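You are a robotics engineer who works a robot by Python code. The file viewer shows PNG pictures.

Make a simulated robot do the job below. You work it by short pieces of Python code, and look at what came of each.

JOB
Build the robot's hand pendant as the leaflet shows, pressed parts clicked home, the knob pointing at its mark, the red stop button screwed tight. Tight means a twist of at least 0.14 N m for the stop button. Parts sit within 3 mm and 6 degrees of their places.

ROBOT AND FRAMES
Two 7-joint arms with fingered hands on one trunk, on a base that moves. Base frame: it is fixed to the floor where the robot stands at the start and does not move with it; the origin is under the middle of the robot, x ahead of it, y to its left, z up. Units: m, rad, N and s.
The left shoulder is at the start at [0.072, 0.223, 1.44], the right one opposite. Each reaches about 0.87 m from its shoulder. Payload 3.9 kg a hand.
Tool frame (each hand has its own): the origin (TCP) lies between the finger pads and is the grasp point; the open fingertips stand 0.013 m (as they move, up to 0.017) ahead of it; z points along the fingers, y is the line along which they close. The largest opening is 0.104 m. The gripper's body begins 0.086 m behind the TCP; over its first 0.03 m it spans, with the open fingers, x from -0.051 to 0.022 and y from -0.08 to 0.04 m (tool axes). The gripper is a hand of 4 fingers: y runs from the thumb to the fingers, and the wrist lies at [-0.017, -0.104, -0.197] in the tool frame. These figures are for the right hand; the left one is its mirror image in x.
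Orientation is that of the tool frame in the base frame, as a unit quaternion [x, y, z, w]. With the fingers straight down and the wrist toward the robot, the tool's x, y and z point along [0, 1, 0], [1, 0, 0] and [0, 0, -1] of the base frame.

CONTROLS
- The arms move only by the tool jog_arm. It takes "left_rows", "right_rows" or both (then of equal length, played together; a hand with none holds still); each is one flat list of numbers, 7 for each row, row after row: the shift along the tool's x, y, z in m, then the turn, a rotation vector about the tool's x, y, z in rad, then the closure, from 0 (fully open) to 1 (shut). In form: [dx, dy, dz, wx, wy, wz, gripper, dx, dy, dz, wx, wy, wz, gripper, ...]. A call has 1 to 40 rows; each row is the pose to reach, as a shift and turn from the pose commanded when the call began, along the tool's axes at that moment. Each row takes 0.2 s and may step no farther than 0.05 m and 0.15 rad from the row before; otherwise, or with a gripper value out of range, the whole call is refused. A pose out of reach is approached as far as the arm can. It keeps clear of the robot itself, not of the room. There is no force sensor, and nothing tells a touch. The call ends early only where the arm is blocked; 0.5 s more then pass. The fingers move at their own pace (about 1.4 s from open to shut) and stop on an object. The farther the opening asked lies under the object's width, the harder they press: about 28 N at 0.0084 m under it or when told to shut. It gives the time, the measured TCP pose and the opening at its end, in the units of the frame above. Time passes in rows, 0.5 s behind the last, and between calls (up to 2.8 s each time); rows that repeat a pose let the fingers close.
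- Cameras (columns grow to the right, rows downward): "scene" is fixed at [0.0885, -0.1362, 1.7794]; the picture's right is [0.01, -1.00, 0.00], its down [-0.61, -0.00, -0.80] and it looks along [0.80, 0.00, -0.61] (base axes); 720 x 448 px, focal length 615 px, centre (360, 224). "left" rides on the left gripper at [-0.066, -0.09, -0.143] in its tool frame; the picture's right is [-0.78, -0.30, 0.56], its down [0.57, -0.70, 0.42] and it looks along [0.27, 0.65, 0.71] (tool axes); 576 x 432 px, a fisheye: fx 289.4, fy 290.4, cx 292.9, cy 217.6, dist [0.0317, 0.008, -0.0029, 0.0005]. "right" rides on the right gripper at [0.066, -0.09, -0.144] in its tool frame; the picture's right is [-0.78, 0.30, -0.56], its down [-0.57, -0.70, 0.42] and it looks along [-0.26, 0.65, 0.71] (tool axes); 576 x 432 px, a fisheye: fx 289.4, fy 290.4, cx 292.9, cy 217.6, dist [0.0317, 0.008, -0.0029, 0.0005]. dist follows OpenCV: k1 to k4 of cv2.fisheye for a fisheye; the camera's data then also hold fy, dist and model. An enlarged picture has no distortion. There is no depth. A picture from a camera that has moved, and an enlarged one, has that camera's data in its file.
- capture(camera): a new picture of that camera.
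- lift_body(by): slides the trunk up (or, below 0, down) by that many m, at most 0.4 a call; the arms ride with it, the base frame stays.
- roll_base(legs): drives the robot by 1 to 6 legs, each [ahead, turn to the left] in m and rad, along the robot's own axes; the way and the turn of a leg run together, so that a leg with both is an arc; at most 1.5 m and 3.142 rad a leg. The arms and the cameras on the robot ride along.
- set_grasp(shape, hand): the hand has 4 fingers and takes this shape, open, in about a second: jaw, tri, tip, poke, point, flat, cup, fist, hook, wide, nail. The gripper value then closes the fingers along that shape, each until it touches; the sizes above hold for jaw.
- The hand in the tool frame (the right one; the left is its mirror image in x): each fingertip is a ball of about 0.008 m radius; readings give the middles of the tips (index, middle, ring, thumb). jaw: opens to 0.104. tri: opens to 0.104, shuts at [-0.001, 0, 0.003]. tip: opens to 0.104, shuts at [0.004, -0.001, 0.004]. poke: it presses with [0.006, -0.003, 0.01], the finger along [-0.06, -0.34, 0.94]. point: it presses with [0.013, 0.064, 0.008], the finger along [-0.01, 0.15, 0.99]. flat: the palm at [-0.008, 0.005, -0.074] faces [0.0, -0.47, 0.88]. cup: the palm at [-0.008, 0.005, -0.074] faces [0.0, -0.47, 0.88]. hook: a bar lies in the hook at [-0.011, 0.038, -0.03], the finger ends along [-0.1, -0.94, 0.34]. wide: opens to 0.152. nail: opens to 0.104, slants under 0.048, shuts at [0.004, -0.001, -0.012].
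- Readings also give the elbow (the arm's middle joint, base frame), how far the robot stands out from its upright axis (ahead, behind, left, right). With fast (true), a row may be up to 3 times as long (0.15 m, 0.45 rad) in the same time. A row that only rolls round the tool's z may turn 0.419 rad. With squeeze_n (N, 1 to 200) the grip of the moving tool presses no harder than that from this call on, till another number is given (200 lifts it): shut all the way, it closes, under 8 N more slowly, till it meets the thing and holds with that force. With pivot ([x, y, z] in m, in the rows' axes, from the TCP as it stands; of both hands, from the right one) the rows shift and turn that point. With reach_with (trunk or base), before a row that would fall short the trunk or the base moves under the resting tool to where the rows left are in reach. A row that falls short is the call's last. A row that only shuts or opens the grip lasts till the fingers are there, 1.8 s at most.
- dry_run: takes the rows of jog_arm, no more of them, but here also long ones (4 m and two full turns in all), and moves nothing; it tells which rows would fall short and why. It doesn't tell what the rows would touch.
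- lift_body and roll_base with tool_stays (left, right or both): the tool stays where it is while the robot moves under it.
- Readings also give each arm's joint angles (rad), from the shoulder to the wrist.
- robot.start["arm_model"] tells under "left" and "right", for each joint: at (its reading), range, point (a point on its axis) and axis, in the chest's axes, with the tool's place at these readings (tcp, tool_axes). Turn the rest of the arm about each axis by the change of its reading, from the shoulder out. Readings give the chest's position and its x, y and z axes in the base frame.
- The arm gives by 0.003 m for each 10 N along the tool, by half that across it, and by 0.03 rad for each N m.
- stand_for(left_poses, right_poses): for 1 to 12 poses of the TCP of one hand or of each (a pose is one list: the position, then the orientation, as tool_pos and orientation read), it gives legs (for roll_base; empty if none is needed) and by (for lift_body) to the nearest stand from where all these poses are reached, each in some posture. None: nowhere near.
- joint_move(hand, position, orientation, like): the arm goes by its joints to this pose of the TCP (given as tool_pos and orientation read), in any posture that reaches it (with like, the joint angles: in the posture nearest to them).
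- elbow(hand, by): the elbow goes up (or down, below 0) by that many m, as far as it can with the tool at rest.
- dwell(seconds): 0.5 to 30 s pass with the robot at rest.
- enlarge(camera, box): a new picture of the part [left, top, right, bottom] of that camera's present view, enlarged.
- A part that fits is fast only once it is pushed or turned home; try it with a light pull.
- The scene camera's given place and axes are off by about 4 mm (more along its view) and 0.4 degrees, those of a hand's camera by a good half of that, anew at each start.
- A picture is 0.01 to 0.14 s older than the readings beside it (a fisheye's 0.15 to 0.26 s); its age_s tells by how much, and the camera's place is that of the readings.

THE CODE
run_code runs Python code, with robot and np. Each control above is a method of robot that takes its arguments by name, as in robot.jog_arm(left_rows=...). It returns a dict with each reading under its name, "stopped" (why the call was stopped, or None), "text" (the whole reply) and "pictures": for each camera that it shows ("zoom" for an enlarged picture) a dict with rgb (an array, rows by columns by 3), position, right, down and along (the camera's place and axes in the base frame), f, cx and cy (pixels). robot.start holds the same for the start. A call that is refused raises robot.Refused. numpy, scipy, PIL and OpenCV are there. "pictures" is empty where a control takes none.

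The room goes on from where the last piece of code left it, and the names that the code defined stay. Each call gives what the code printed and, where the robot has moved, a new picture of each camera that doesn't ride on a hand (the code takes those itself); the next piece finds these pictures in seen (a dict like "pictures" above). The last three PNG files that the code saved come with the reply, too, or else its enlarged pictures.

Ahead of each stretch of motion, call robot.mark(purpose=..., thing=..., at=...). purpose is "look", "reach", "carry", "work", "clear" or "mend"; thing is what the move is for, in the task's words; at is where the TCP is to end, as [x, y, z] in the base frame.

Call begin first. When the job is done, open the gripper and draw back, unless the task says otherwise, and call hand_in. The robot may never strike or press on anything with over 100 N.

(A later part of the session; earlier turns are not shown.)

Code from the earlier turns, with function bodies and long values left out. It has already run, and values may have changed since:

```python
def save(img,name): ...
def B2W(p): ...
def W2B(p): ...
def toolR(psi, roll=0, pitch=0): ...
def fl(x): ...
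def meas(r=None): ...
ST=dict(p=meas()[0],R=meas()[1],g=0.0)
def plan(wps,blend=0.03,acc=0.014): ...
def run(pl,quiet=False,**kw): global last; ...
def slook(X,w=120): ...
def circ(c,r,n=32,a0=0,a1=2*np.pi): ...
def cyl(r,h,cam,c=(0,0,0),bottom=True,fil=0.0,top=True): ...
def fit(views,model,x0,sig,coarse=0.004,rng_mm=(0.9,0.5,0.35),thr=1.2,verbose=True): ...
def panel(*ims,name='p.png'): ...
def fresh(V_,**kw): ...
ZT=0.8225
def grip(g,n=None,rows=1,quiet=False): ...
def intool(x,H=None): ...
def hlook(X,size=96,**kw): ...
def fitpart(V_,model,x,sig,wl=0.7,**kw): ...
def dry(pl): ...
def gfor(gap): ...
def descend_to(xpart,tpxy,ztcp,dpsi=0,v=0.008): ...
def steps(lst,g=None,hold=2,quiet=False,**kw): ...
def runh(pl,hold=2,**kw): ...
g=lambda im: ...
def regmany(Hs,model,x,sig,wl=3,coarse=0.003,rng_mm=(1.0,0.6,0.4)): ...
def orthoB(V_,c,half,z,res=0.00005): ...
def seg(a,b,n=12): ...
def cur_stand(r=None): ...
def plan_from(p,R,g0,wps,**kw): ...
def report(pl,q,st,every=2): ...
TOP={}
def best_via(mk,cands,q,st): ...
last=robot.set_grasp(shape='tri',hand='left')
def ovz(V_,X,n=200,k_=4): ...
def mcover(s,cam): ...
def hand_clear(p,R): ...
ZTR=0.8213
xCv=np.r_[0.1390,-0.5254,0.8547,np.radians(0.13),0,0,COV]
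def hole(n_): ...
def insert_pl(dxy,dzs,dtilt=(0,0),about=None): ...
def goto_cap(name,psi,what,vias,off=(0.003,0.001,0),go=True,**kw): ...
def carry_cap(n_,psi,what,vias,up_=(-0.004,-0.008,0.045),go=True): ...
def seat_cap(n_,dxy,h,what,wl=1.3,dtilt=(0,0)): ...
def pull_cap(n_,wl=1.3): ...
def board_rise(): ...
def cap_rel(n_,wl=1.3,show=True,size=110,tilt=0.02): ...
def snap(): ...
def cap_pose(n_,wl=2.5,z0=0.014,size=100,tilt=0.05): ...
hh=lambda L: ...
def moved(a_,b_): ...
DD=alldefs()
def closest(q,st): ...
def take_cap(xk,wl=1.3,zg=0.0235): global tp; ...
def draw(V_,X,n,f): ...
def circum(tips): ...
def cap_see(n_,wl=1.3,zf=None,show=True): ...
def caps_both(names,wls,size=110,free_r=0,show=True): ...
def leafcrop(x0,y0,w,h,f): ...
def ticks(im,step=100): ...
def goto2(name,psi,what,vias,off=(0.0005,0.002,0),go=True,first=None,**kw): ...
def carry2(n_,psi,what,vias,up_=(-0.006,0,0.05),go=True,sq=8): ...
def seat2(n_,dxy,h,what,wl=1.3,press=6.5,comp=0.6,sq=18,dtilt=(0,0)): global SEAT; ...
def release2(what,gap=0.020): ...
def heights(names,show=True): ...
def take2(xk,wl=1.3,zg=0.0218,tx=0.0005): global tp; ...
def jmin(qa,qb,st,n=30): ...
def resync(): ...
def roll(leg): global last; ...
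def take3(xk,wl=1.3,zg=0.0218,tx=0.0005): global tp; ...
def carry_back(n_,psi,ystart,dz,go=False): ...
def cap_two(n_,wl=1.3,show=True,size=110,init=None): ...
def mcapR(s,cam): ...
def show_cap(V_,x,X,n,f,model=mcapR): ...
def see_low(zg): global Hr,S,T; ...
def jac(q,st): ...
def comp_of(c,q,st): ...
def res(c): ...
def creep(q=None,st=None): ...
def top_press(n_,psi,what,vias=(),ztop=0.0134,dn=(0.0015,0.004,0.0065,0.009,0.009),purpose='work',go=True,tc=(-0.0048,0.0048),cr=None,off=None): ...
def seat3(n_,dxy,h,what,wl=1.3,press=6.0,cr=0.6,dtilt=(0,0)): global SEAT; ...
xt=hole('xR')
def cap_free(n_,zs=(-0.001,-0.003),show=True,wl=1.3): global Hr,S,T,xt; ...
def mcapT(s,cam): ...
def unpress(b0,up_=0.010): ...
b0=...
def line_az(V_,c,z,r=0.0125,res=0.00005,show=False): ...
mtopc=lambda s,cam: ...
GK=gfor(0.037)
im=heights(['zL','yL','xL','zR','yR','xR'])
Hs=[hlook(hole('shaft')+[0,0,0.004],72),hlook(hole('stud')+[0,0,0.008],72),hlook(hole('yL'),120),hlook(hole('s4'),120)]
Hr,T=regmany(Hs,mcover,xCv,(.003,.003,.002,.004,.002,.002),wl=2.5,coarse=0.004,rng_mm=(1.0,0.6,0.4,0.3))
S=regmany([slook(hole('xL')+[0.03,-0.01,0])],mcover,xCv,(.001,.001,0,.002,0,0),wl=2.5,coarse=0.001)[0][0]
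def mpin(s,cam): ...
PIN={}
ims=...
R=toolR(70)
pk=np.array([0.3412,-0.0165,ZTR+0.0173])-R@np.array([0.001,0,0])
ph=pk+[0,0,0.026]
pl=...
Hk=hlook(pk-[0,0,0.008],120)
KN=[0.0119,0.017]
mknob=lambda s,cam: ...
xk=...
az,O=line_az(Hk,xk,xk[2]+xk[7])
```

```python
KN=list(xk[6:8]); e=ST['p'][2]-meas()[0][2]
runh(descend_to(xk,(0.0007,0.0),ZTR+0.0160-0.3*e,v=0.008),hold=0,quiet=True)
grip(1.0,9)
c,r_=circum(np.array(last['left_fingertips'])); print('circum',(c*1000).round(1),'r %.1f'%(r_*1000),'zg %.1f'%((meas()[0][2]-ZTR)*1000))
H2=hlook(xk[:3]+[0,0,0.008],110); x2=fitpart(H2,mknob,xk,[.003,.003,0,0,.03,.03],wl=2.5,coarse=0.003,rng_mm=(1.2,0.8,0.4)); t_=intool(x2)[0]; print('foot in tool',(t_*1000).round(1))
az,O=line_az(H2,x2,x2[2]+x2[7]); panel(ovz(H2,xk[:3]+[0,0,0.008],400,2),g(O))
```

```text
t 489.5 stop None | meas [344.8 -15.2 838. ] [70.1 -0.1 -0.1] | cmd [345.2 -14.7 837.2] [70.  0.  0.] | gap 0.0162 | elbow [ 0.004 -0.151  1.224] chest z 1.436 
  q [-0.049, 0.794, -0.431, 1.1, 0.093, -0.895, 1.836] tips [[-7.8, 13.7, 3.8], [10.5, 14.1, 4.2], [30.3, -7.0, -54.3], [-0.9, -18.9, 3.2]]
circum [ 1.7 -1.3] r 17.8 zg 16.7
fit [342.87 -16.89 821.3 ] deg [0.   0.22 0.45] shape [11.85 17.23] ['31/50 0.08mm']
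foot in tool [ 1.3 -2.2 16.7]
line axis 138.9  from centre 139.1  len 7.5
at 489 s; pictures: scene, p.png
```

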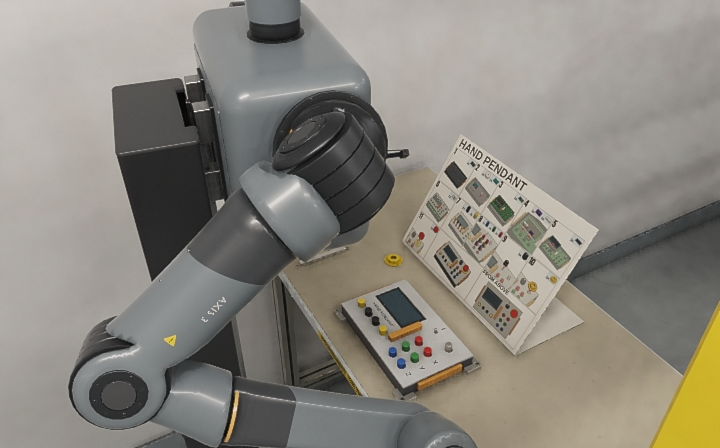

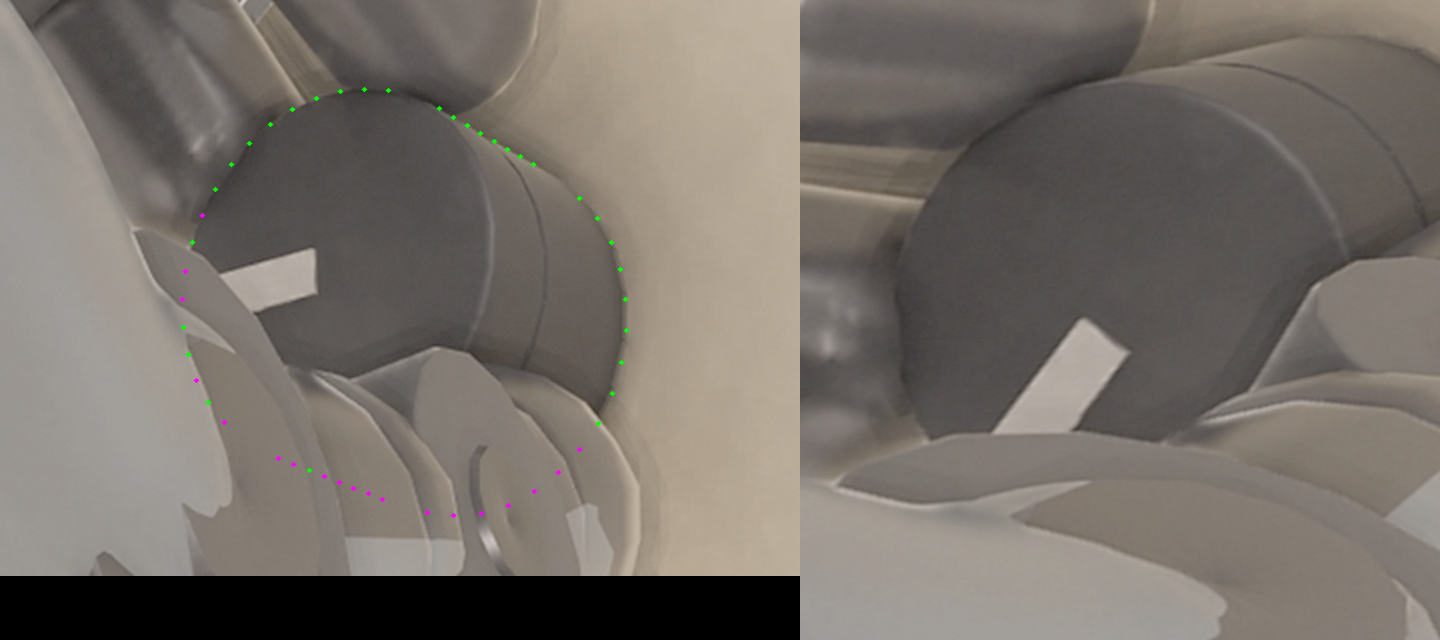

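```python
def mknobL(s,cam):
    return cyl(s[0],s[1],cam,fil=0.0008)
def mline(s,cam):
    h=s[1]; w=0.0015
    return [seg([0.002,w,h],[0.0075,w,h],12,0.0),seg([0.002,-w,h],[0.0058,-w,h],9,0.0),seg([0.0012,-w,h],[0.0012,w,h],4,0.2)]
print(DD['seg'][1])
xl=x2.copy(); xl[3]=np.radians(142); Q=[fresh(H2,wl=2.5)]; xl=fit(Q,mline,xl,[.0005,.0005,0,.1,0,0,0,0],coarse=0,rng_mm=(0.6,0.4,0.3))
tp=np.array([0.0013,-0.0018,0.0172]); OFFK=np.array([-0.0007,-0.0017,-0.001])
Rt=toolR(70-np.degrees(xl[3])-0.1); pt=PIN['shaft'][:3]+OFFK+[0,0,0.0135]-Rt@tp
mk=lambda c_:plan([(ST['p']+[-0.004,-0.01,0.045],ST['R'],1,0.025),(c_[:3],toolR(c_[3]),1,0.045),(c_[4:7],toolR(c_[7]),1,0.045),(pt+[0.0,0.006,0.025],Rt,1,0.04),(pt,Rt,1,0.012)],blend=0.06)
pl=best_via(mk,[(0.25,-0.16,0.91,35,0.19,-0.36,0.925,-15),(0.24,-0.14,0.91,30,0.18,-0.33,0.925,-20),(0.26,-0.17,0.91,40,0.2,-0.38,0.925,-20)],np.array(last['left_joint angles']),cur_stand()); print(dry(pl))
robot.mark(purpose='carry',thing='knob',at=fl(B2W(pt-[0,0,0.0135])))
runh(pl,squeeze_n=10)
```

```text
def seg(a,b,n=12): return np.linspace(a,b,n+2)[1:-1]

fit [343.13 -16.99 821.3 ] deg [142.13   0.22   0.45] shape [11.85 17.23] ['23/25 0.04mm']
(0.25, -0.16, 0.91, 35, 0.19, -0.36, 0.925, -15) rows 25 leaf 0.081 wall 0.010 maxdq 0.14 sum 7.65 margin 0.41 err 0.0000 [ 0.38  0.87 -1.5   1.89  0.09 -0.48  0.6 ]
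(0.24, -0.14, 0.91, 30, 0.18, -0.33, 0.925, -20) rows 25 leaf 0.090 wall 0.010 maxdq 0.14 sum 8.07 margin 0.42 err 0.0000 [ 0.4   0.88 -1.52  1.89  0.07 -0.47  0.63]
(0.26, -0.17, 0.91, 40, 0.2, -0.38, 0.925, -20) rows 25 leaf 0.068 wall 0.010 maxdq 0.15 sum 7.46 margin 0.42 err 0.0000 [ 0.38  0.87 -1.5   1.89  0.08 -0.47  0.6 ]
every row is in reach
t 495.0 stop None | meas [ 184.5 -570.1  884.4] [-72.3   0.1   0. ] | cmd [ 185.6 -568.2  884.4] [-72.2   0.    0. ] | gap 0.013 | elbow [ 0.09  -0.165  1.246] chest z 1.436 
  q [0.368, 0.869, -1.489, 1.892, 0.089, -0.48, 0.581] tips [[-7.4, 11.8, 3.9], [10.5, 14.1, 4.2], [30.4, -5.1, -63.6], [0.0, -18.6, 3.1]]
at 495 s; pictures: scene
```

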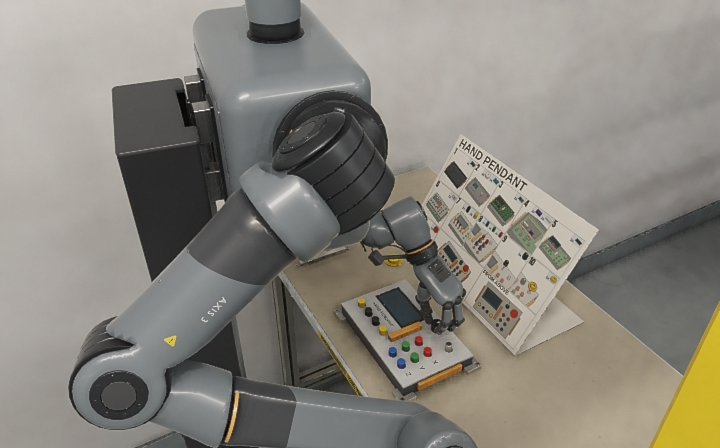

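```python
def knob_see(zs=(0.0,-0.002),show=True,free=True):
    global Hr,S,T,xt
    xt=PIN['shaft'][:3].copy(); p,R=meas(); xc=p+R@tp
    Hs=[hlook(xc+[0,0.0,0.006],120),hlook(hole('yL')+[0.0,-0.01,0],130),hlook(hole('s4')+[0.03,0,0],150)]
    Hr,T=regmany(Hs,mcover,xCv,(.003,.003,.001,.004,.002,.002),wl=2.5,coarse=0.004,rng_mm=(1.0,0.6,0.4,0.3))
    S=regmany([slook(xt+[-0.02,-0.01,0])],mcover,xCv,(.001,.001,0,.002,0,0),wl=2.5,coarse=0.001)[0][0]
    x0=T(np.r_[xc,0,0,0,KN]); x0[3:6]=0; out=[]
    for dz in zs:
        Q=[fresh(Hr[0],wl=2.5),fresh(S,wl=2.5)]; x=fit(Q,mknob,x0+np.r_[0,0,dz,np.zeros(5)],[.003,.003,.003,0,.04,.04,0,0],coarse=0.0015,rng_mm=(1.2,0.8,0.5,0.4),verbose=False); n=[int(q['ov'][-1][1].sum()) for q in Q]
        print('  foot',((x[:3]-xt)*1000).round(2),'tilt',np.degrees(x[4:6]).round(1),n); out.append((sum(n),x,Q))
    _,x,Q=max(out,key=lambda t:t[0]); print('prior',((x0[:3]-xt)*1000).round(2))
    xl=fit([Q[0]],mline,x,[.0004,.0004,0,.1,0,0,0,0],coarse=0,rng_mm=(0.8,0.5,0.3),verbose=False); print('line yaw %.1f'%np.degrees(xl[3]),int(Q[0]['ov'][-1][1].sum()))
    if show: panel(ovz(Q[0],x[:3]+[0,0,0.006],440,2),ovz(Q[1],x[:3]+[0,0,0.006],180,5))
    return x,xl
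x,xl=knob_see()
```

```text
fit [ 137.15 -526.74  853.35] deg [-0.2  -0.05  0.12] shape [159.8  249.7   23.9   54.8   60.11 112.15   8.55   8.     3.99] ['20/340 0.10mm', '50/340 0.09mm', '38/340 0.12mm']
fit [ 137.91 -524.88  854.7 ] deg [-0.07  0.    0.  ] shape [159.8  249.7   23.9   54.8   60.11 112.15   8.55   8.     3.99] ['170/340 0.16mm']
  foot [-1.23 -1.69 13.64] tilt [-1.6 -0.2] [29, 17]
  foot [ 0.04 -2.86 11.35] tilt [-2.2 -0.5] [27, 40]
prior [-0.98 -1.58 13.91]
line yaw -0.2 22
at 495 s; pictures: p.png
```

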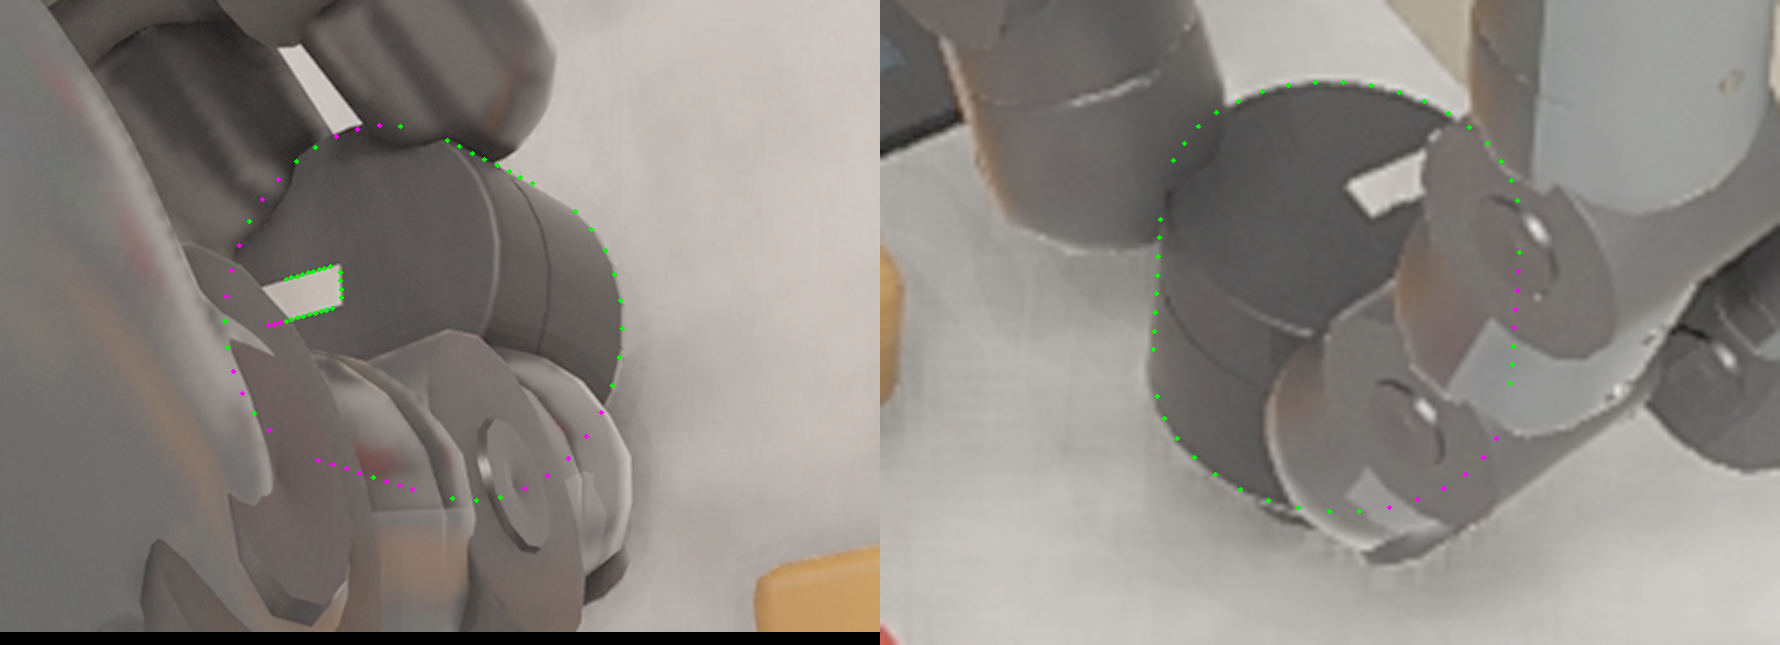

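```python
tp=np.array([0.0017,-0.0006,0.0195])
runh(insert_pl((0.0,1.6),[0.3],(1.0,0.2))+insert_pl((0.0,2.9),[0.3],(2.0,0.4)),hold=2)
x,xl=knob_see(zs=(0.001,0,-0.001))
```

```text
t 495.9 stop None | meas [ 185.5 -567.3  884. ] [-72.3   0.3   2. ] | cmd [ 185.8 -566.   884.7] [-72.2   0.2   2. ] | gap 0.013 | elbow [ 0.099 -0.169  1.248] chest z 1.436 
  q [0.394, 0.867, -1.506, 1.902, 0.119, -0.524, 0.578] tips [[-7.4, 11.8, 3.9], [10.5, 14.1, 4.2], [30.4, -5.1, -63.6], [0.0, -18.6, 3.1]]
fit [ 137.12 -526.3   854.14] deg [-0.29  0.09  0.13] shape [159.8  249.7   23.9   54.8   60.11 112.15   8.55   8.     3.99] ['23/340 0.10mm', '49/340 0.09mm', '37/340 0.10mm']
fit [ 137.91 -524.87  854.7 ] deg [-0.07  0.    0.  ] shape [159.8  249.7   23.9   54.8   60.11 112.15   8.55   8.     3.99] ['174/340 0.17mm']
  foot [ 0.73  0.48 11.27] tilt [2.8 3.3] [28, 34]
  foot [ 0.73  0.49 11.29] tilt [2.8 3.1] [28, 35]
  foot [ 0.71  0.51 11.26] tilt [3.1 3.6] [28, 36]
prior [ 0.78  0.44 10.57]
line yaw -1.0 22
at 496 s; pictures: scene, p.png
```

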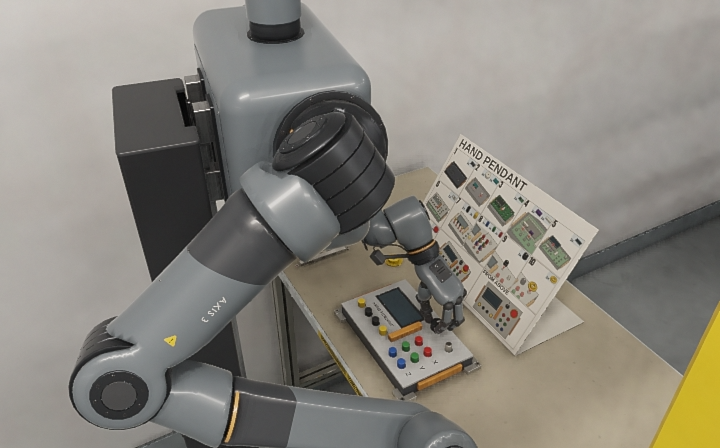

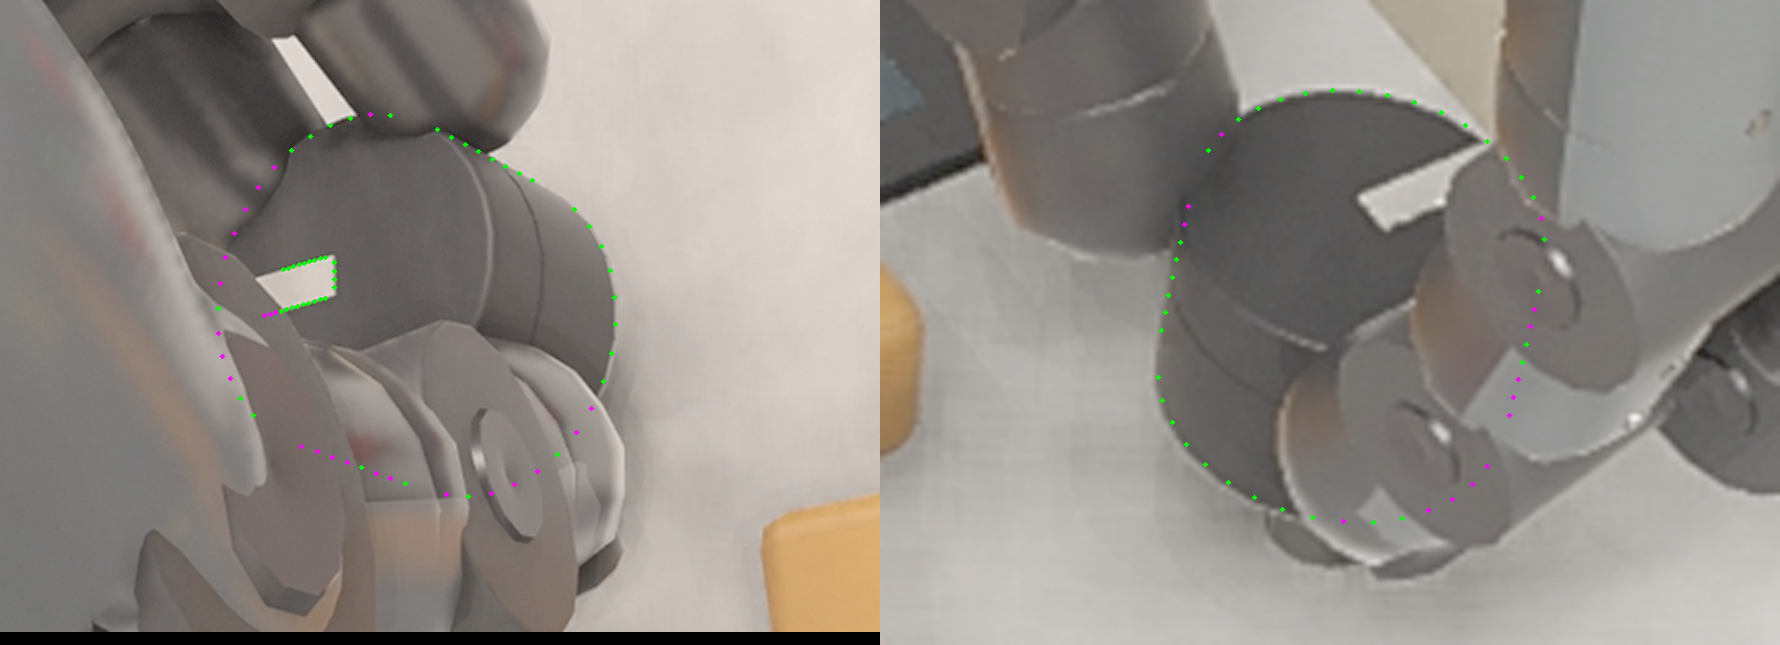

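```python
def mknob2(s,cam):
    r,h,rt,zr=s[:4]; az=np.arctan2(cam[1],cam[0]); w=0.0015
    E=[circ([0,0,h-0.0002],rt,40),circ([0,0,zr],r,16,az-1.2,az+1.35),circ([0,0,0.0003],r-0.0002,16,az-1.35,az+1.45)]
    for sg in(-1,1):
        p=r*np.array([np.cos(az+sg*1.53),np.sin(az+sg*1.53),0]); E.append(seg2(p,p+[0,0,zr],6))
    E+=[seg2([0.002,w,h],[0.010,w,h],8),seg2([0.002,-w,h],[0.010,-w,h],8),seg2([0.0012,-w*0.7,h],[0.0012,w*0.7,h],3)]
    return E
def seg2(a,b,n):
    a=np.array(a,float); b=np.array(b,float); P=np.linspace(a,b,n); return P,np.tile(b-a,(n,1))
x0=np.r_[xk[:3],np.radians(142),0,0,KN,0.0115,0.0113]
Qk=[fresh(Hk,wl=2.5)]; xk2=fit(Qk,mknob2,x0,[.001,.001,0,.05,0,0,.0004,.001,.0005,.002],coarse=0,rng_mm=(1.0,0.6,0.4,0.3)); KN2=xk2[6:].copy()
def knob_fit(x,show=True):
    out=[]
    for tx_,ty_ in((0,0),(3,3),(-2,2),(2,-2)):
        Q=[fresh(Hr[0],wl=2.5),fresh(S,wl=2.5)]; xx=fit(Q,mknob2,np.r_[x[:3],0,np.radians(tx_),np.radians(ty_),KN2],[.003,.003,.003,.05,.08,.08,0,0,0,0],coarse=0,rng_mm=(1.2,0.8,0.5,0.4,0.3),verbose=False); n=[int(q['ov'][-1][1].sum()) for q in Q]
        print('  foot',((xx[:3]-xt)*1000).round(2),'yaw, tilt',np.degrees(xx[3:6]).round(1),n); out.append((sum(n),xx,Q))
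    _,xx,Q=max(out,key=lambda t:t[0])
    if show: panel(ovz(Q[0],xx[:3]+[0,0,0.006],440,2),ovz(Q[1],xx[:3]+[0,0,0.006],180,5))
    return xx
xx=knob_fit(x)
```

```text
fit [343.14 -15.58 821.3 ] deg [140.65   0.     0.  ] shape [11.91 16.9  11.71 10.57] ['101/103 0.07mm']
  foot [ 0.89  0.61 11.72] yaw, tilt [0.2 3.5 0.7] [57, 61]
  foot [ 0.92  0.64 11.77] yaw, tilt [1.1 3.7 0.3] [52, 64]
  foot [ 0.86  0.52 11.04] yaw, tilt [3.7 1.3 1.9] [41, 60]
  foot [ 0.92  0.63 11.77] yaw, tilt [0.5 3.5 0.4] [52, 63]
at 496 s; pictures: p.png
```

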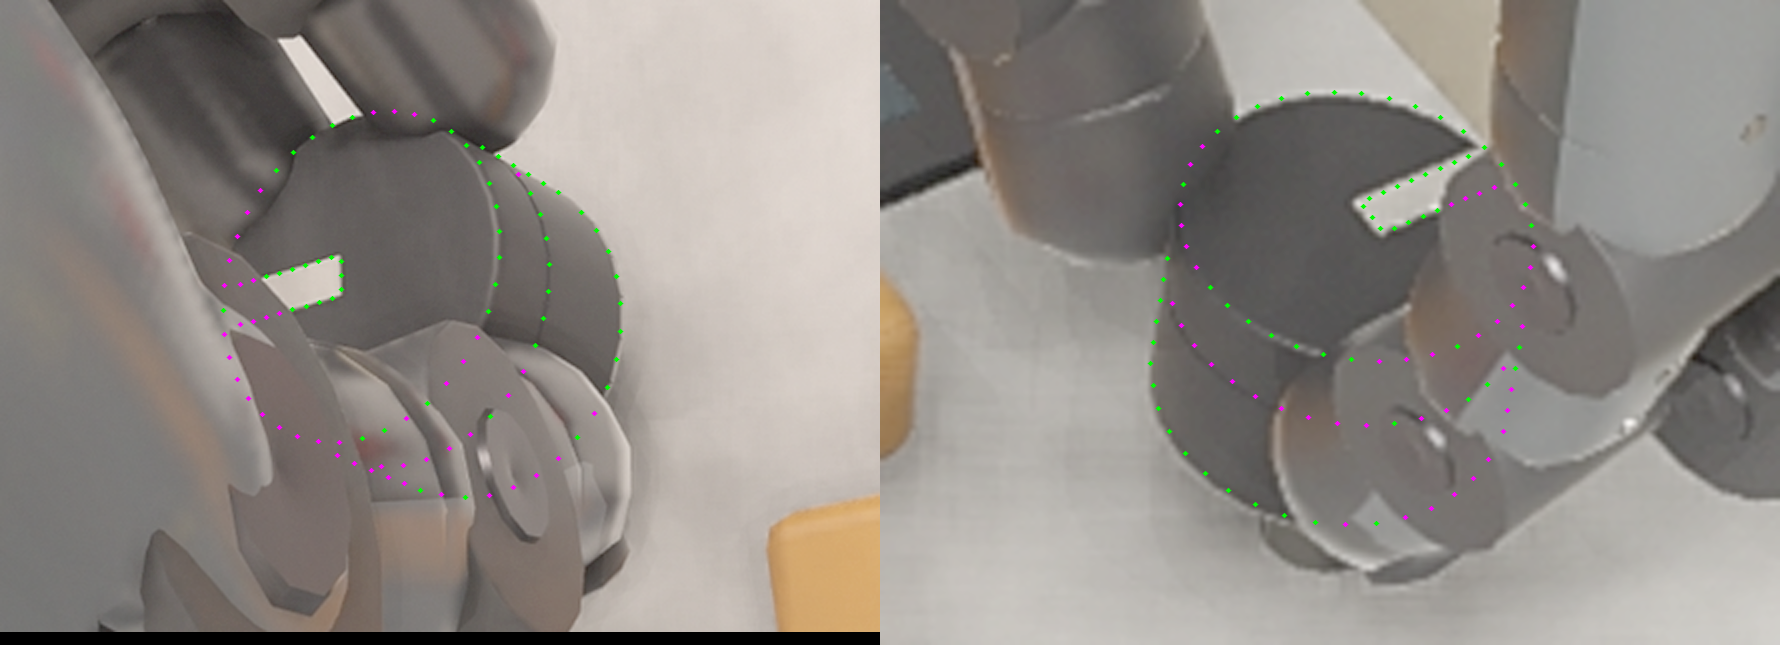

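```python
robot.mark(purpose='work',thing='knob',at=fl(B2W(ST['p']-[0,0,0.0115])))
tp=np.array([0.002,-0.0008,0.0188]); z0,c0=meas()[0][2],ST['p'][2]
runh(insert_pl((-0.9,-0.6),[-0.2,-1.2,-2.6,-4.2,-6.2,-8.5],(-3.4,-0.5)),hold=2)
print('lag %.1f'%(((meas()[0][2]-z0)-(ST['p'][2]-c0))*1000))
x,xl=knob_see(zs=(0,),show=False); xx=knob_fit(x)
```

```text
t 497.6 stop None | meas [ 184.9 -566.8  876.9] [-72.3  -0.3  -1.2] | cmd [ 184.7 -565.5  876.2] [-72.2  -0.3  -1.4] | gap 0.013 | elbow [ 0.086 -0.166  1.243] chest z 1.436 
  q [0.337, 0.867, -1.471, 1.861, 0.065, -0.431, 0.579] tips [[-7.4, 11.8, 3.9], [10.5, 14.1, 4.2], [30.4, -5.1, -63.6], [0.0, -18.6, 3.1]]
lag 1.3
fit [ 137.91 -526.5   853.89] deg [-0.21 -0.04  0.11] shape [159.8  249.7   23.9   54.8   60.11 112.15   8.55   8.     3.99] ['25/340 0.08mm', '53/340 0.09mm', '38/340 0.11mm']
fit [ 137.91 -524.89  854.7 ] deg [-0.06  0.    0.  ] shape [159.8  249.7   23.9   54.8   60.11 112.15   8.55   8.     3.99] ['168/340 0.15mm']
  foot [0.07 0.32 4.02] tilt [1.5 2.5] [29, 36]
prior [-0.28  0.32  4.25]
line yaw -0.4 22
  foot [0.29 0.2  4.21] yaw, tilt [-0.7  0.3  0.3] [58, 55]
  foot [0.29 0.2  4.21] yaw, tilt [-0.7  0.3  0.3] [58, 56]
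  foot [0.28 0.2  4.21] yaw, tilt [-0.7  0.2  0.3] [58, 57]
  foot [0.27 0.2  4.24] yaw, tilt [-0.5  0.3  0.3] [59, 57]
at 498 s; pictures: scene, p.png
```

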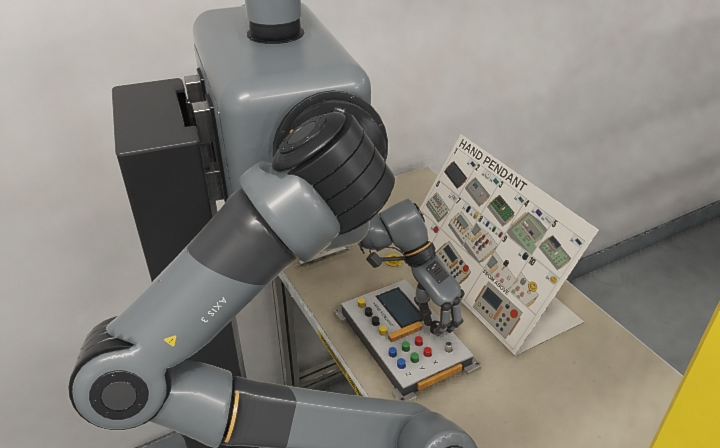

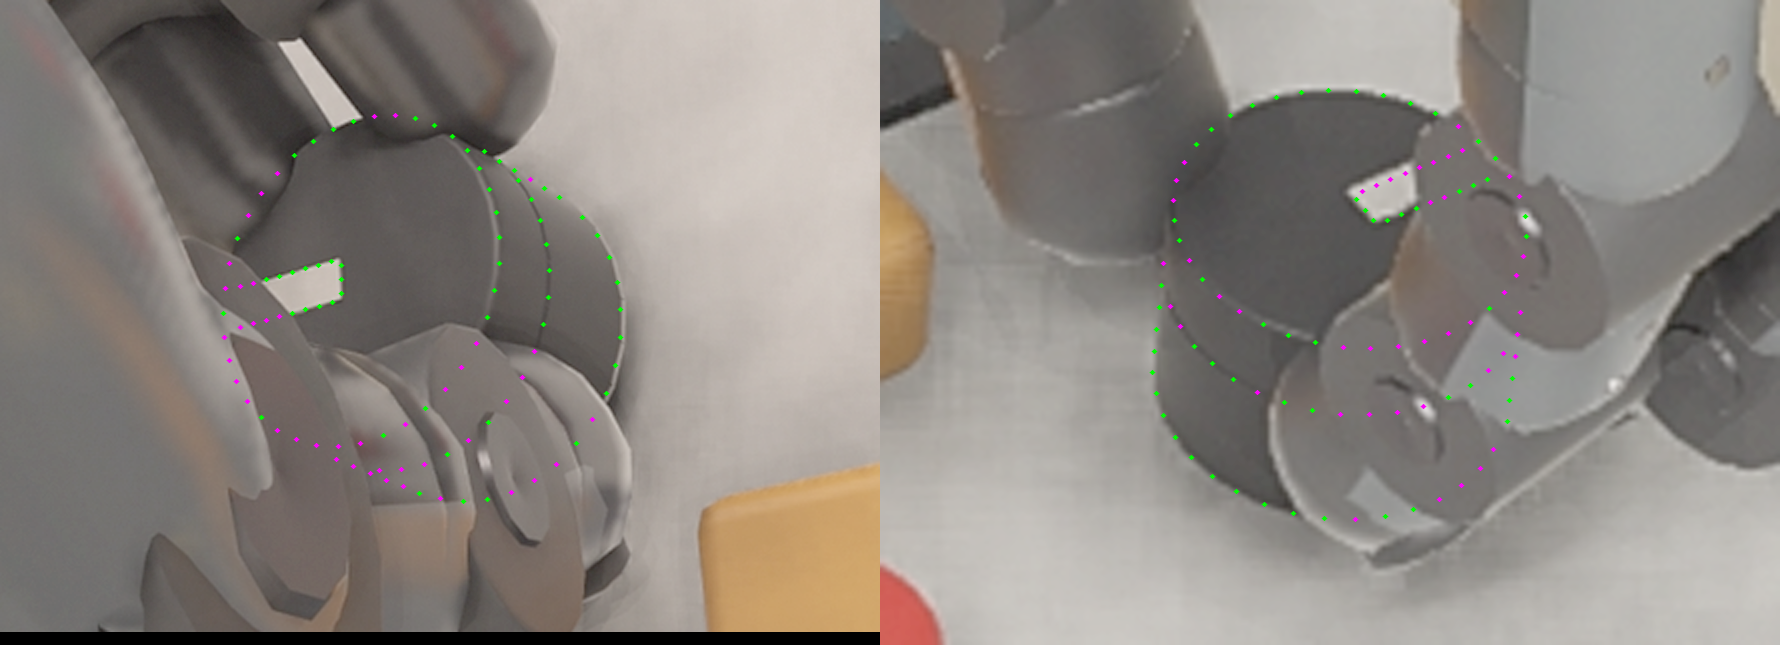

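```python
d=(meas()[0]-W2B(last['left_elbow']))[:2]; d/=np.linalg.norm(d); pb=ST['p']+np.array([-0.0001,0.0,-0.0035]); Rb=ST['R']; SEAT=(pb.copy(),Rb,d)
run([(ST['p']-[0,0,0.0018],Rb,1.0)]+[(pb-np.r_[d*0.55*e,e]/1000,Rb,1.0) for e in(0.3,2.5,4.7,6.5,6.5)],squeeze_n=17)
print('deflection %.1f mm'%((meas()[0][2]-ST['p'][2])*1000),'off seat',((meas()[0]-pb)*1000).round(1))
tp=np.array([0.002,-0.0008,0.018])
x,xl=knob_see(zs=(0,),show=False); xx=knob_fit(x)
```

```text
t 498.9 stop None | meas [ 183.6 -566.5  871.5] [-72.4  -0.   -1.7] | cmd [ 183.7 -562.   866.2] [-72.2  -0.3  -1.4] | gap 0.0128 | elbow [ 0.081 -0.167  1.237] chest z 1.437 
  q [0.321, 0.857, -1.464, 1.838, 0.051, -0.407, 0.576] tips [[-7.4, 11.8, 3.9], [10.5, 14.1, 4.2], [30.3, -3.8, -63.8], [-0.4, -17.8, 3.1]]
deflection 5.3 mm off seat [-1.  -1.  -1.2]
fit [ 137.29 -526.23  853.9 ] deg [-0.31 -0.09  0.11] shape [159.8  249.7   23.9   54.8   60.11 112.15   8.55   8.     3.99] ['27/340 0.07mm', '48/340 0.08mm', '37/340 0.09mm']
fit [ 137.9  -524.87  854.7 ] deg [-0.06  0.    0.  ] shape [159.8  249.7   23.9   54.8   60.11 112.15   8.55   8.     3.99] ['164/340 0.15mm']
  foot [-0.05 -0.09 -0.08] tilt [-1.2  0.7] [23, 36]
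prior [-0.8   0.29 -0.39]
line yaw -0.6 22
  foot [-0.11  0.01  0.31] yaw, tilt [-1.1  0.4  0.2] [55, 63]
  foot [-0.07  0.    0.3 ] yaw, tilt [-1.1  0.4  0.1] [54, 63]
  foot [-0.11  0.    0.32] yaw, tilt [-1.1  0.4  0.2] [55, 63]
  foot [-0.14  0.06  0.35] yaw, tilt [-1.1  0.5  0.2] [54, 62]
at 499 s; pictures: scene, p.png
```

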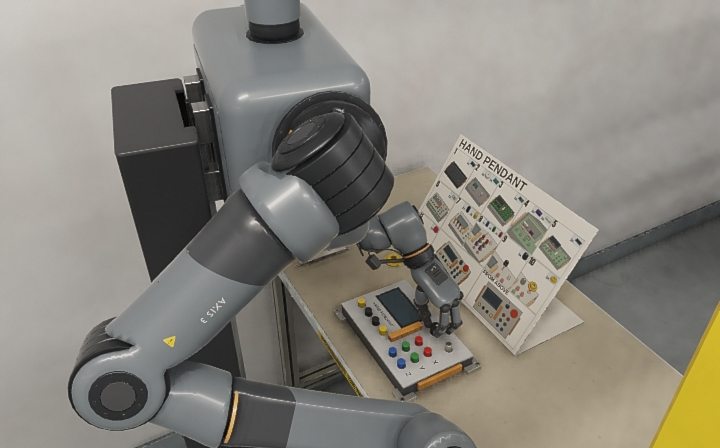

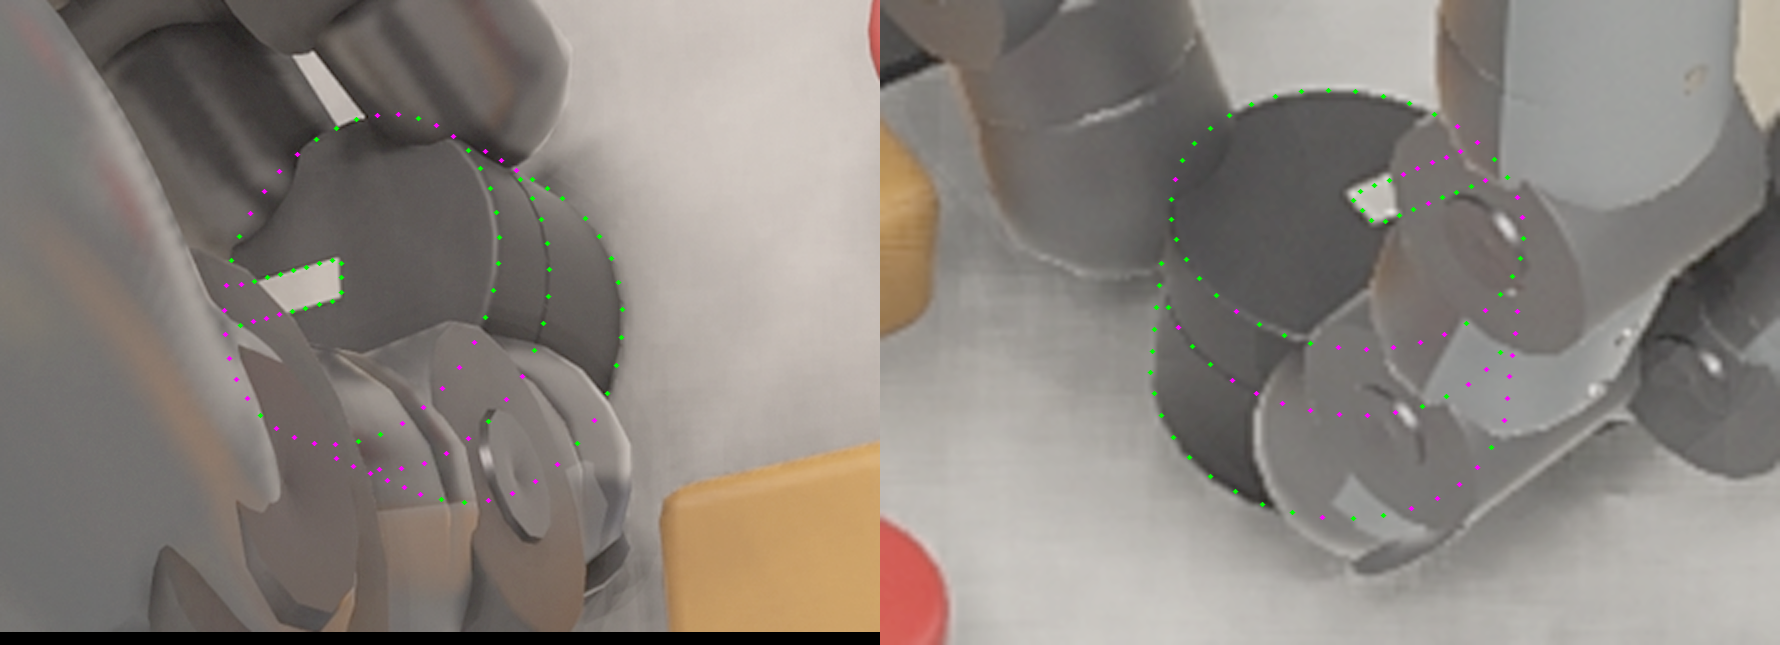

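```python
pb,Rb,d=SEAT
run([(pb-np.r_[d*0.55*e,e]/1000,Rb,1.0) for e in(9.0,9.0)],squeeze_n=22)
print('deflection %.1f mm'%((meas()[0][2]-ST['p'][2])*1000))
e=(meas()[0][2]-ST['p'][2])-0.0005; p1=ST['p']+np.r_[d*0.55*e,e]
run([(0.5*(ST['p']+p1),Rb,1),(p1,Rb,1)],quiet=True)
run([(p1,Rb,1)],squeeze_n=1)
x,xl=knob_see(zs=(0,),show=False); xa=knob_fit(x,show=False); ha=heights(['xR','zR']); z0=meas()[0][2]
steps([[0,0,1.2],[0,0,2.4],[0,0,3.4]],hold=1); print('hand rose %.1f'%((meas()[0][2]-z0)*1000))
tp=np.array([0.002,-0.0008,0.0195])
x,xl=knob_see(zs=(0,0.002),show=False); xb=knob_fit(x); hb=heights(['xR','zR'])
```

```text
t 499.5 stop None | meas [ 183.5 -566.3  871.1] [-72.4   0.   -2. ] | cmd [ 183.4 -560.7  863.7] [-72.2  -0.3  -1.4] | gap 0.0128 | elbow [ 0.083 -0.169  1.239] chest z 1.4369 
  q [0.318, 0.857, -1.461, 1.834, 0.047, -0.4, 0.576] tips [[-8.2, 10.6, 3.8], [10.5, 14.1, 4.2], [30.3, -3.8, -63.8], [0.2, -16.0, 1.6]]
deflection 7.4 mm
t 500.8 stop None | meas [ 184.2 -566.9  872.5] [-72.3  -0.1  -1.3] | cmd [ 184.3 -564.4  870.6] [-72.2  -0.3  -1.4] | gap 0.0128 | elbow [ 0.081 -0.169  1.239] chest z 1.4379 
  q [0.325, 0.859, -1.466, 1.845, 0.056, -0.417, 0.576] tips [[-7.6, 12.2, 4.8], [10.5, 14.1, 4.2], [30.3, -3.8, -63.8], [0.5, -17.4, 3.9]]
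fit [ 137.98 -526.8   854.63] deg [-0.22  0.03  0.12] shape [159.8  249.7   23.9   54.8   60.11 112.15   8.55   8.     3.99] ['27/340 0.09mm', '49/340 0.09mm', '37/340 0.09mm']
fit [ 137.91 -524.86  854.7 ] deg [-0.05  0.    0.  ] shape [159.8  249.7   23.9   54.8   60.11 112.15   8.55   8.     3.99] ['163/340 0.16mm']
  foot [-0.13 -0.16  0.01] tilt [-1.   1.6] [22, 29]
prior [-1.06  0.5  -0.03]
line yaw -0.7 21
  foot [-0.11 -0.09  0.32] yaw, tilt [-1.3  0.1  0.4] [55, 59]
  foot [-0.1  -0.02  0.3 ] yaw, tilt [-1.   0.4  0.4] [54, 57]
  foot [-0.17 -0.14  0.48] yaw, tilt [-2.3 -0.7  0.3] [57, 60]
  foot [-0.1  -0.11  0.31] yaw, tilt [-1.2  0.   0.4] [56, 59]
fit [ 137.96 -524.82  854.7 ] deg [-0.1  0.   0. ] shape [159.8  249.7   23.9   54.8   60.11 112.15   8.55   8.     3.99] ['156/340 0.16mm']
xR top over cover 12.74 [-0.4  0.3] 18
fit [ 137.95 -524.83  854.7 ] deg [-0.07  0.    0.  ] shape [159.8  249.7   23.9   54.8   60.11 112.15   8.55   8.     3.99] ['132/340 0.15mm']
zR top over cover 12.92 [-0.57  0.38] 18
t 502.1 stop None | meas [ 184.5 -566.5  874.1] [-72.3  -0.1  -1.3] | cmd [ 184.3 -564.4  874. ] [-72.2  -0.3  -1.4] | gap 0.0137 | elbow [ 0.088 -0.168  1.244] chest z 1.4374 
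  q [0.344, 0.866, -1.485, 1.847, 0.044, -0.417, 0.604] tips [[-8.5, 12.9, 4.6], [11.1, 16.5, 3.9], [30.6, -6.9, -57.4], [-0.1, -18.6, 2.5]]
hand rose 1.6
fit [ 137.82 -526.32  853.84] deg [-0.16  0.02  0.1 ] shape [159.8  249.7   23.9   54.8   60.11 112.15   8.55   8.     3.99] ['21/340 0.08mm', '49/340 0.09mm', '36/340 0.09mm']
fit [ 138.16 -524.65  854.7 ] deg [0.08 0.   0.  ] shape [159.8  249.7   23.9   54.8   60.11 112.15   8.55   8.     3.99] ['166/340 0.17mm']
  foot [-0.1  -0.07  0.29] tilt [-0.5  0.5] [27, 36]
  foot [-1.22  0.86  2.61] tilt [-2.2 -0.8] [24, 20]
prior [-0.56  0.41  0.84]
line yaw 0.1 22
  foot [-0.11  0.18  0.54] yaw, tilt [-0.7  0.7  0.2] [57, 63]
  foot [-0.08  0.19  0.53] yaw, tilt [-0.4  0.8  0.2] [57, 62]
  foot [-0.16  0.2   0.6 ] yaw, tilt [-1.1  0.6  0.3] [58, 65]
  foot [-0.12  0.19  0.58] yaw, tilt [-0.6  0.7  0.2] [56, 67]
fit [ 138.22 -524.61  854.7 ] deg [0.04 0.   0.  ] shape [159.8  249.7   23.9   54.8   60.11 112.15   8.55   8.     3.99] ['158/340 0.17mm']
xR top over cover 12.97 [-0.4   0.31] 18
fit [ 138.23 -524.64  854.7 ] deg [0.05 0.   0.  ] shape [159.8  249.7   23.9   54.8   60.11 112.15   8.55   8.     3.99] ['131/340 0.17mm']
zR top over cover 13.13 [-0.57  0.38] 18
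at 502 s; pictures: scene, p.png
```

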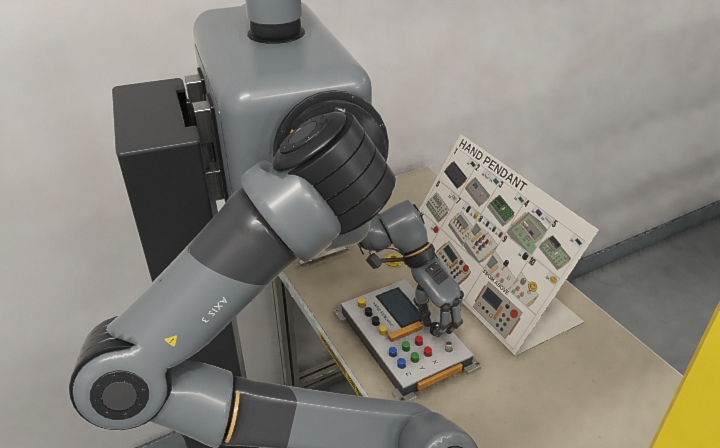

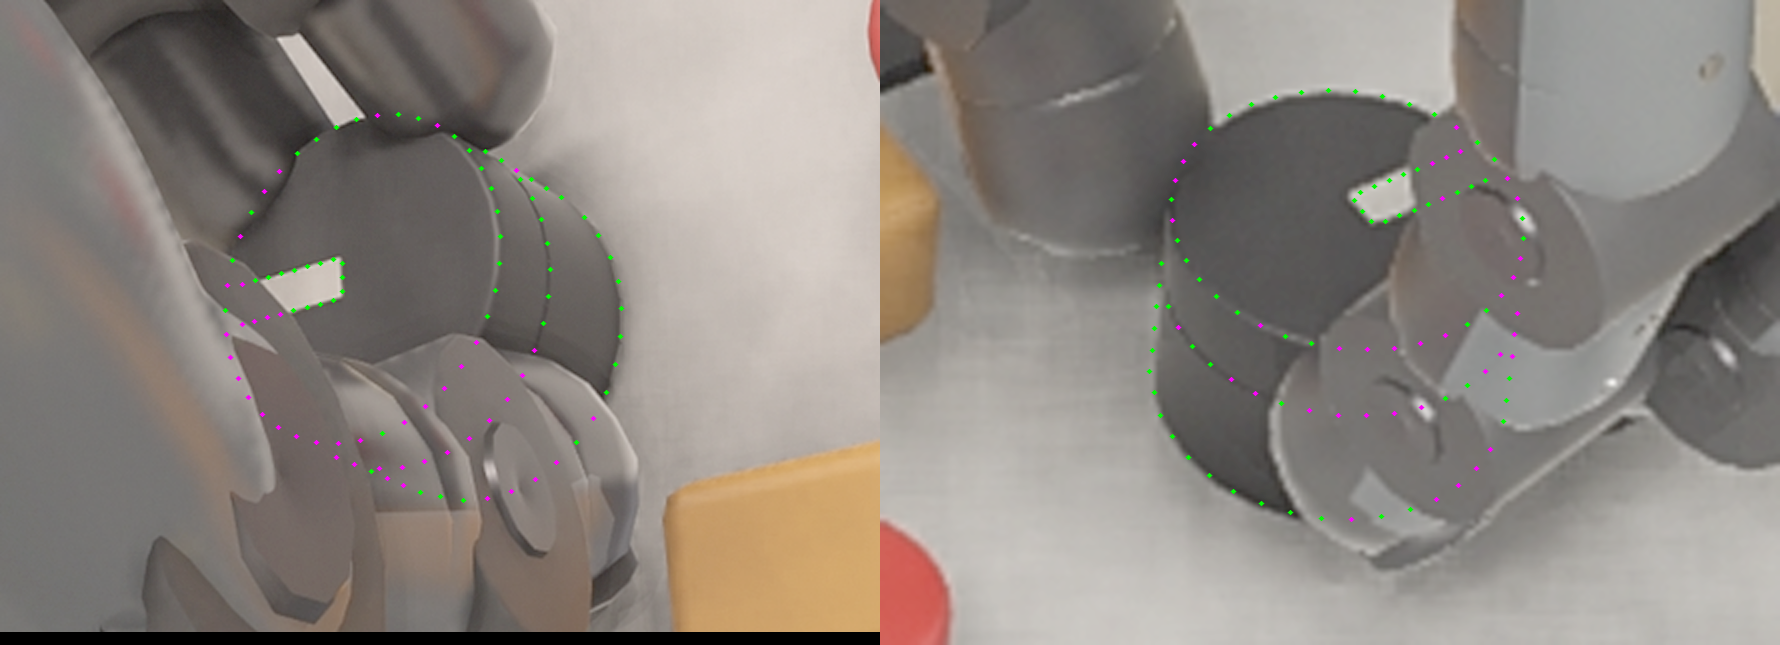

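```python
def mcollar(s,cam):
    r1,h1,r2,h2,r3=s[:5]; az=np.arctan2(cam[1],cam[0])
    E=[circ([0,0,h1],r1,40),circ([0,0,0.0002],r1,16,az-1.2,az+1.3),circ([0,0,h2],r2,32),circ([0,0,h1],r2,12,az-1.2,az+1.35),circ([0,0,h2],r3,24)]
    return E
Sc=slook((0.2475,-0.30,0.826),60)
xc0=np.r_[0.2475,-0.300,ZT,0,0,0,0.022,0.0025,0.0142,0.0095,0.0077]
Q=[fresh(Sc,wl=1.3)]; xco=fit(Q,mcollar,xc0,[.004,.004,0,0,0,0,.001,.001,.001,.002,.001],coarse=0.003,rng_mm=(1.2,0.8,0.5,0.4))
Q2=[fresh(TOP['collar'],wl=1.3)]; xc2=fit(Q2,mcollar,np.r_[xco[:2],ZTR,xco[3:]],[.005,.005,0,0,0,0,.001,.001,.001,.002,.001],coarse=0.006,rng_mm=(1.2,0.8,0.5,0.4))
def mstop(s,cam):
    r1,z0,z1=s[:3]; az=np.arctan2(cam[1],cam[0])
    return [circ([0,0,z1],r1-0.0003,40),circ([0,0,z0],r1-0.0002,16,az-1.2,az+1.3)]
Q3=[fresh(TOP['stop'],wl=1.3)]; xs2=fit(Q3,mstop,np.r_[0.047,-0.100,ZTR,0,0,0,0.0195,0.012,0.021],[.01,.01,0,0,0,0,.002,.003,0],coarse=0.012,rng_mm=(2,1.2,0.8,0.5))
panel(ovz(Q[0],xco[:3],400,2),ovz(Q2[0],xc2[:3],260,2),ovz(Q3[0],xs2[:3]+[0,0,0.015],260,2))
save(ticks(leafcrop(20,895,340,370,3)),'a.png')
```

```text
fit [ 247.75 -302.29  822.5 ] deg [0. 0. 0.] shape [21.86  3.08 13.84  9.9   7.37] ['84/124 0.08mm']
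fit [ 249.64 -299.25  821.3 ] deg [0. 0. 0.] shape [22.01  0.25 13.96  7.43  7.38] ['116/124 0.06mm']
fit [ 50.05 -96.86 821.3 ] deg [0. 0. 0.] shape [18.95 11.86 21.  ] ['54/56 0.12mm']
at 502 s; pictures: p.png, a.png
```

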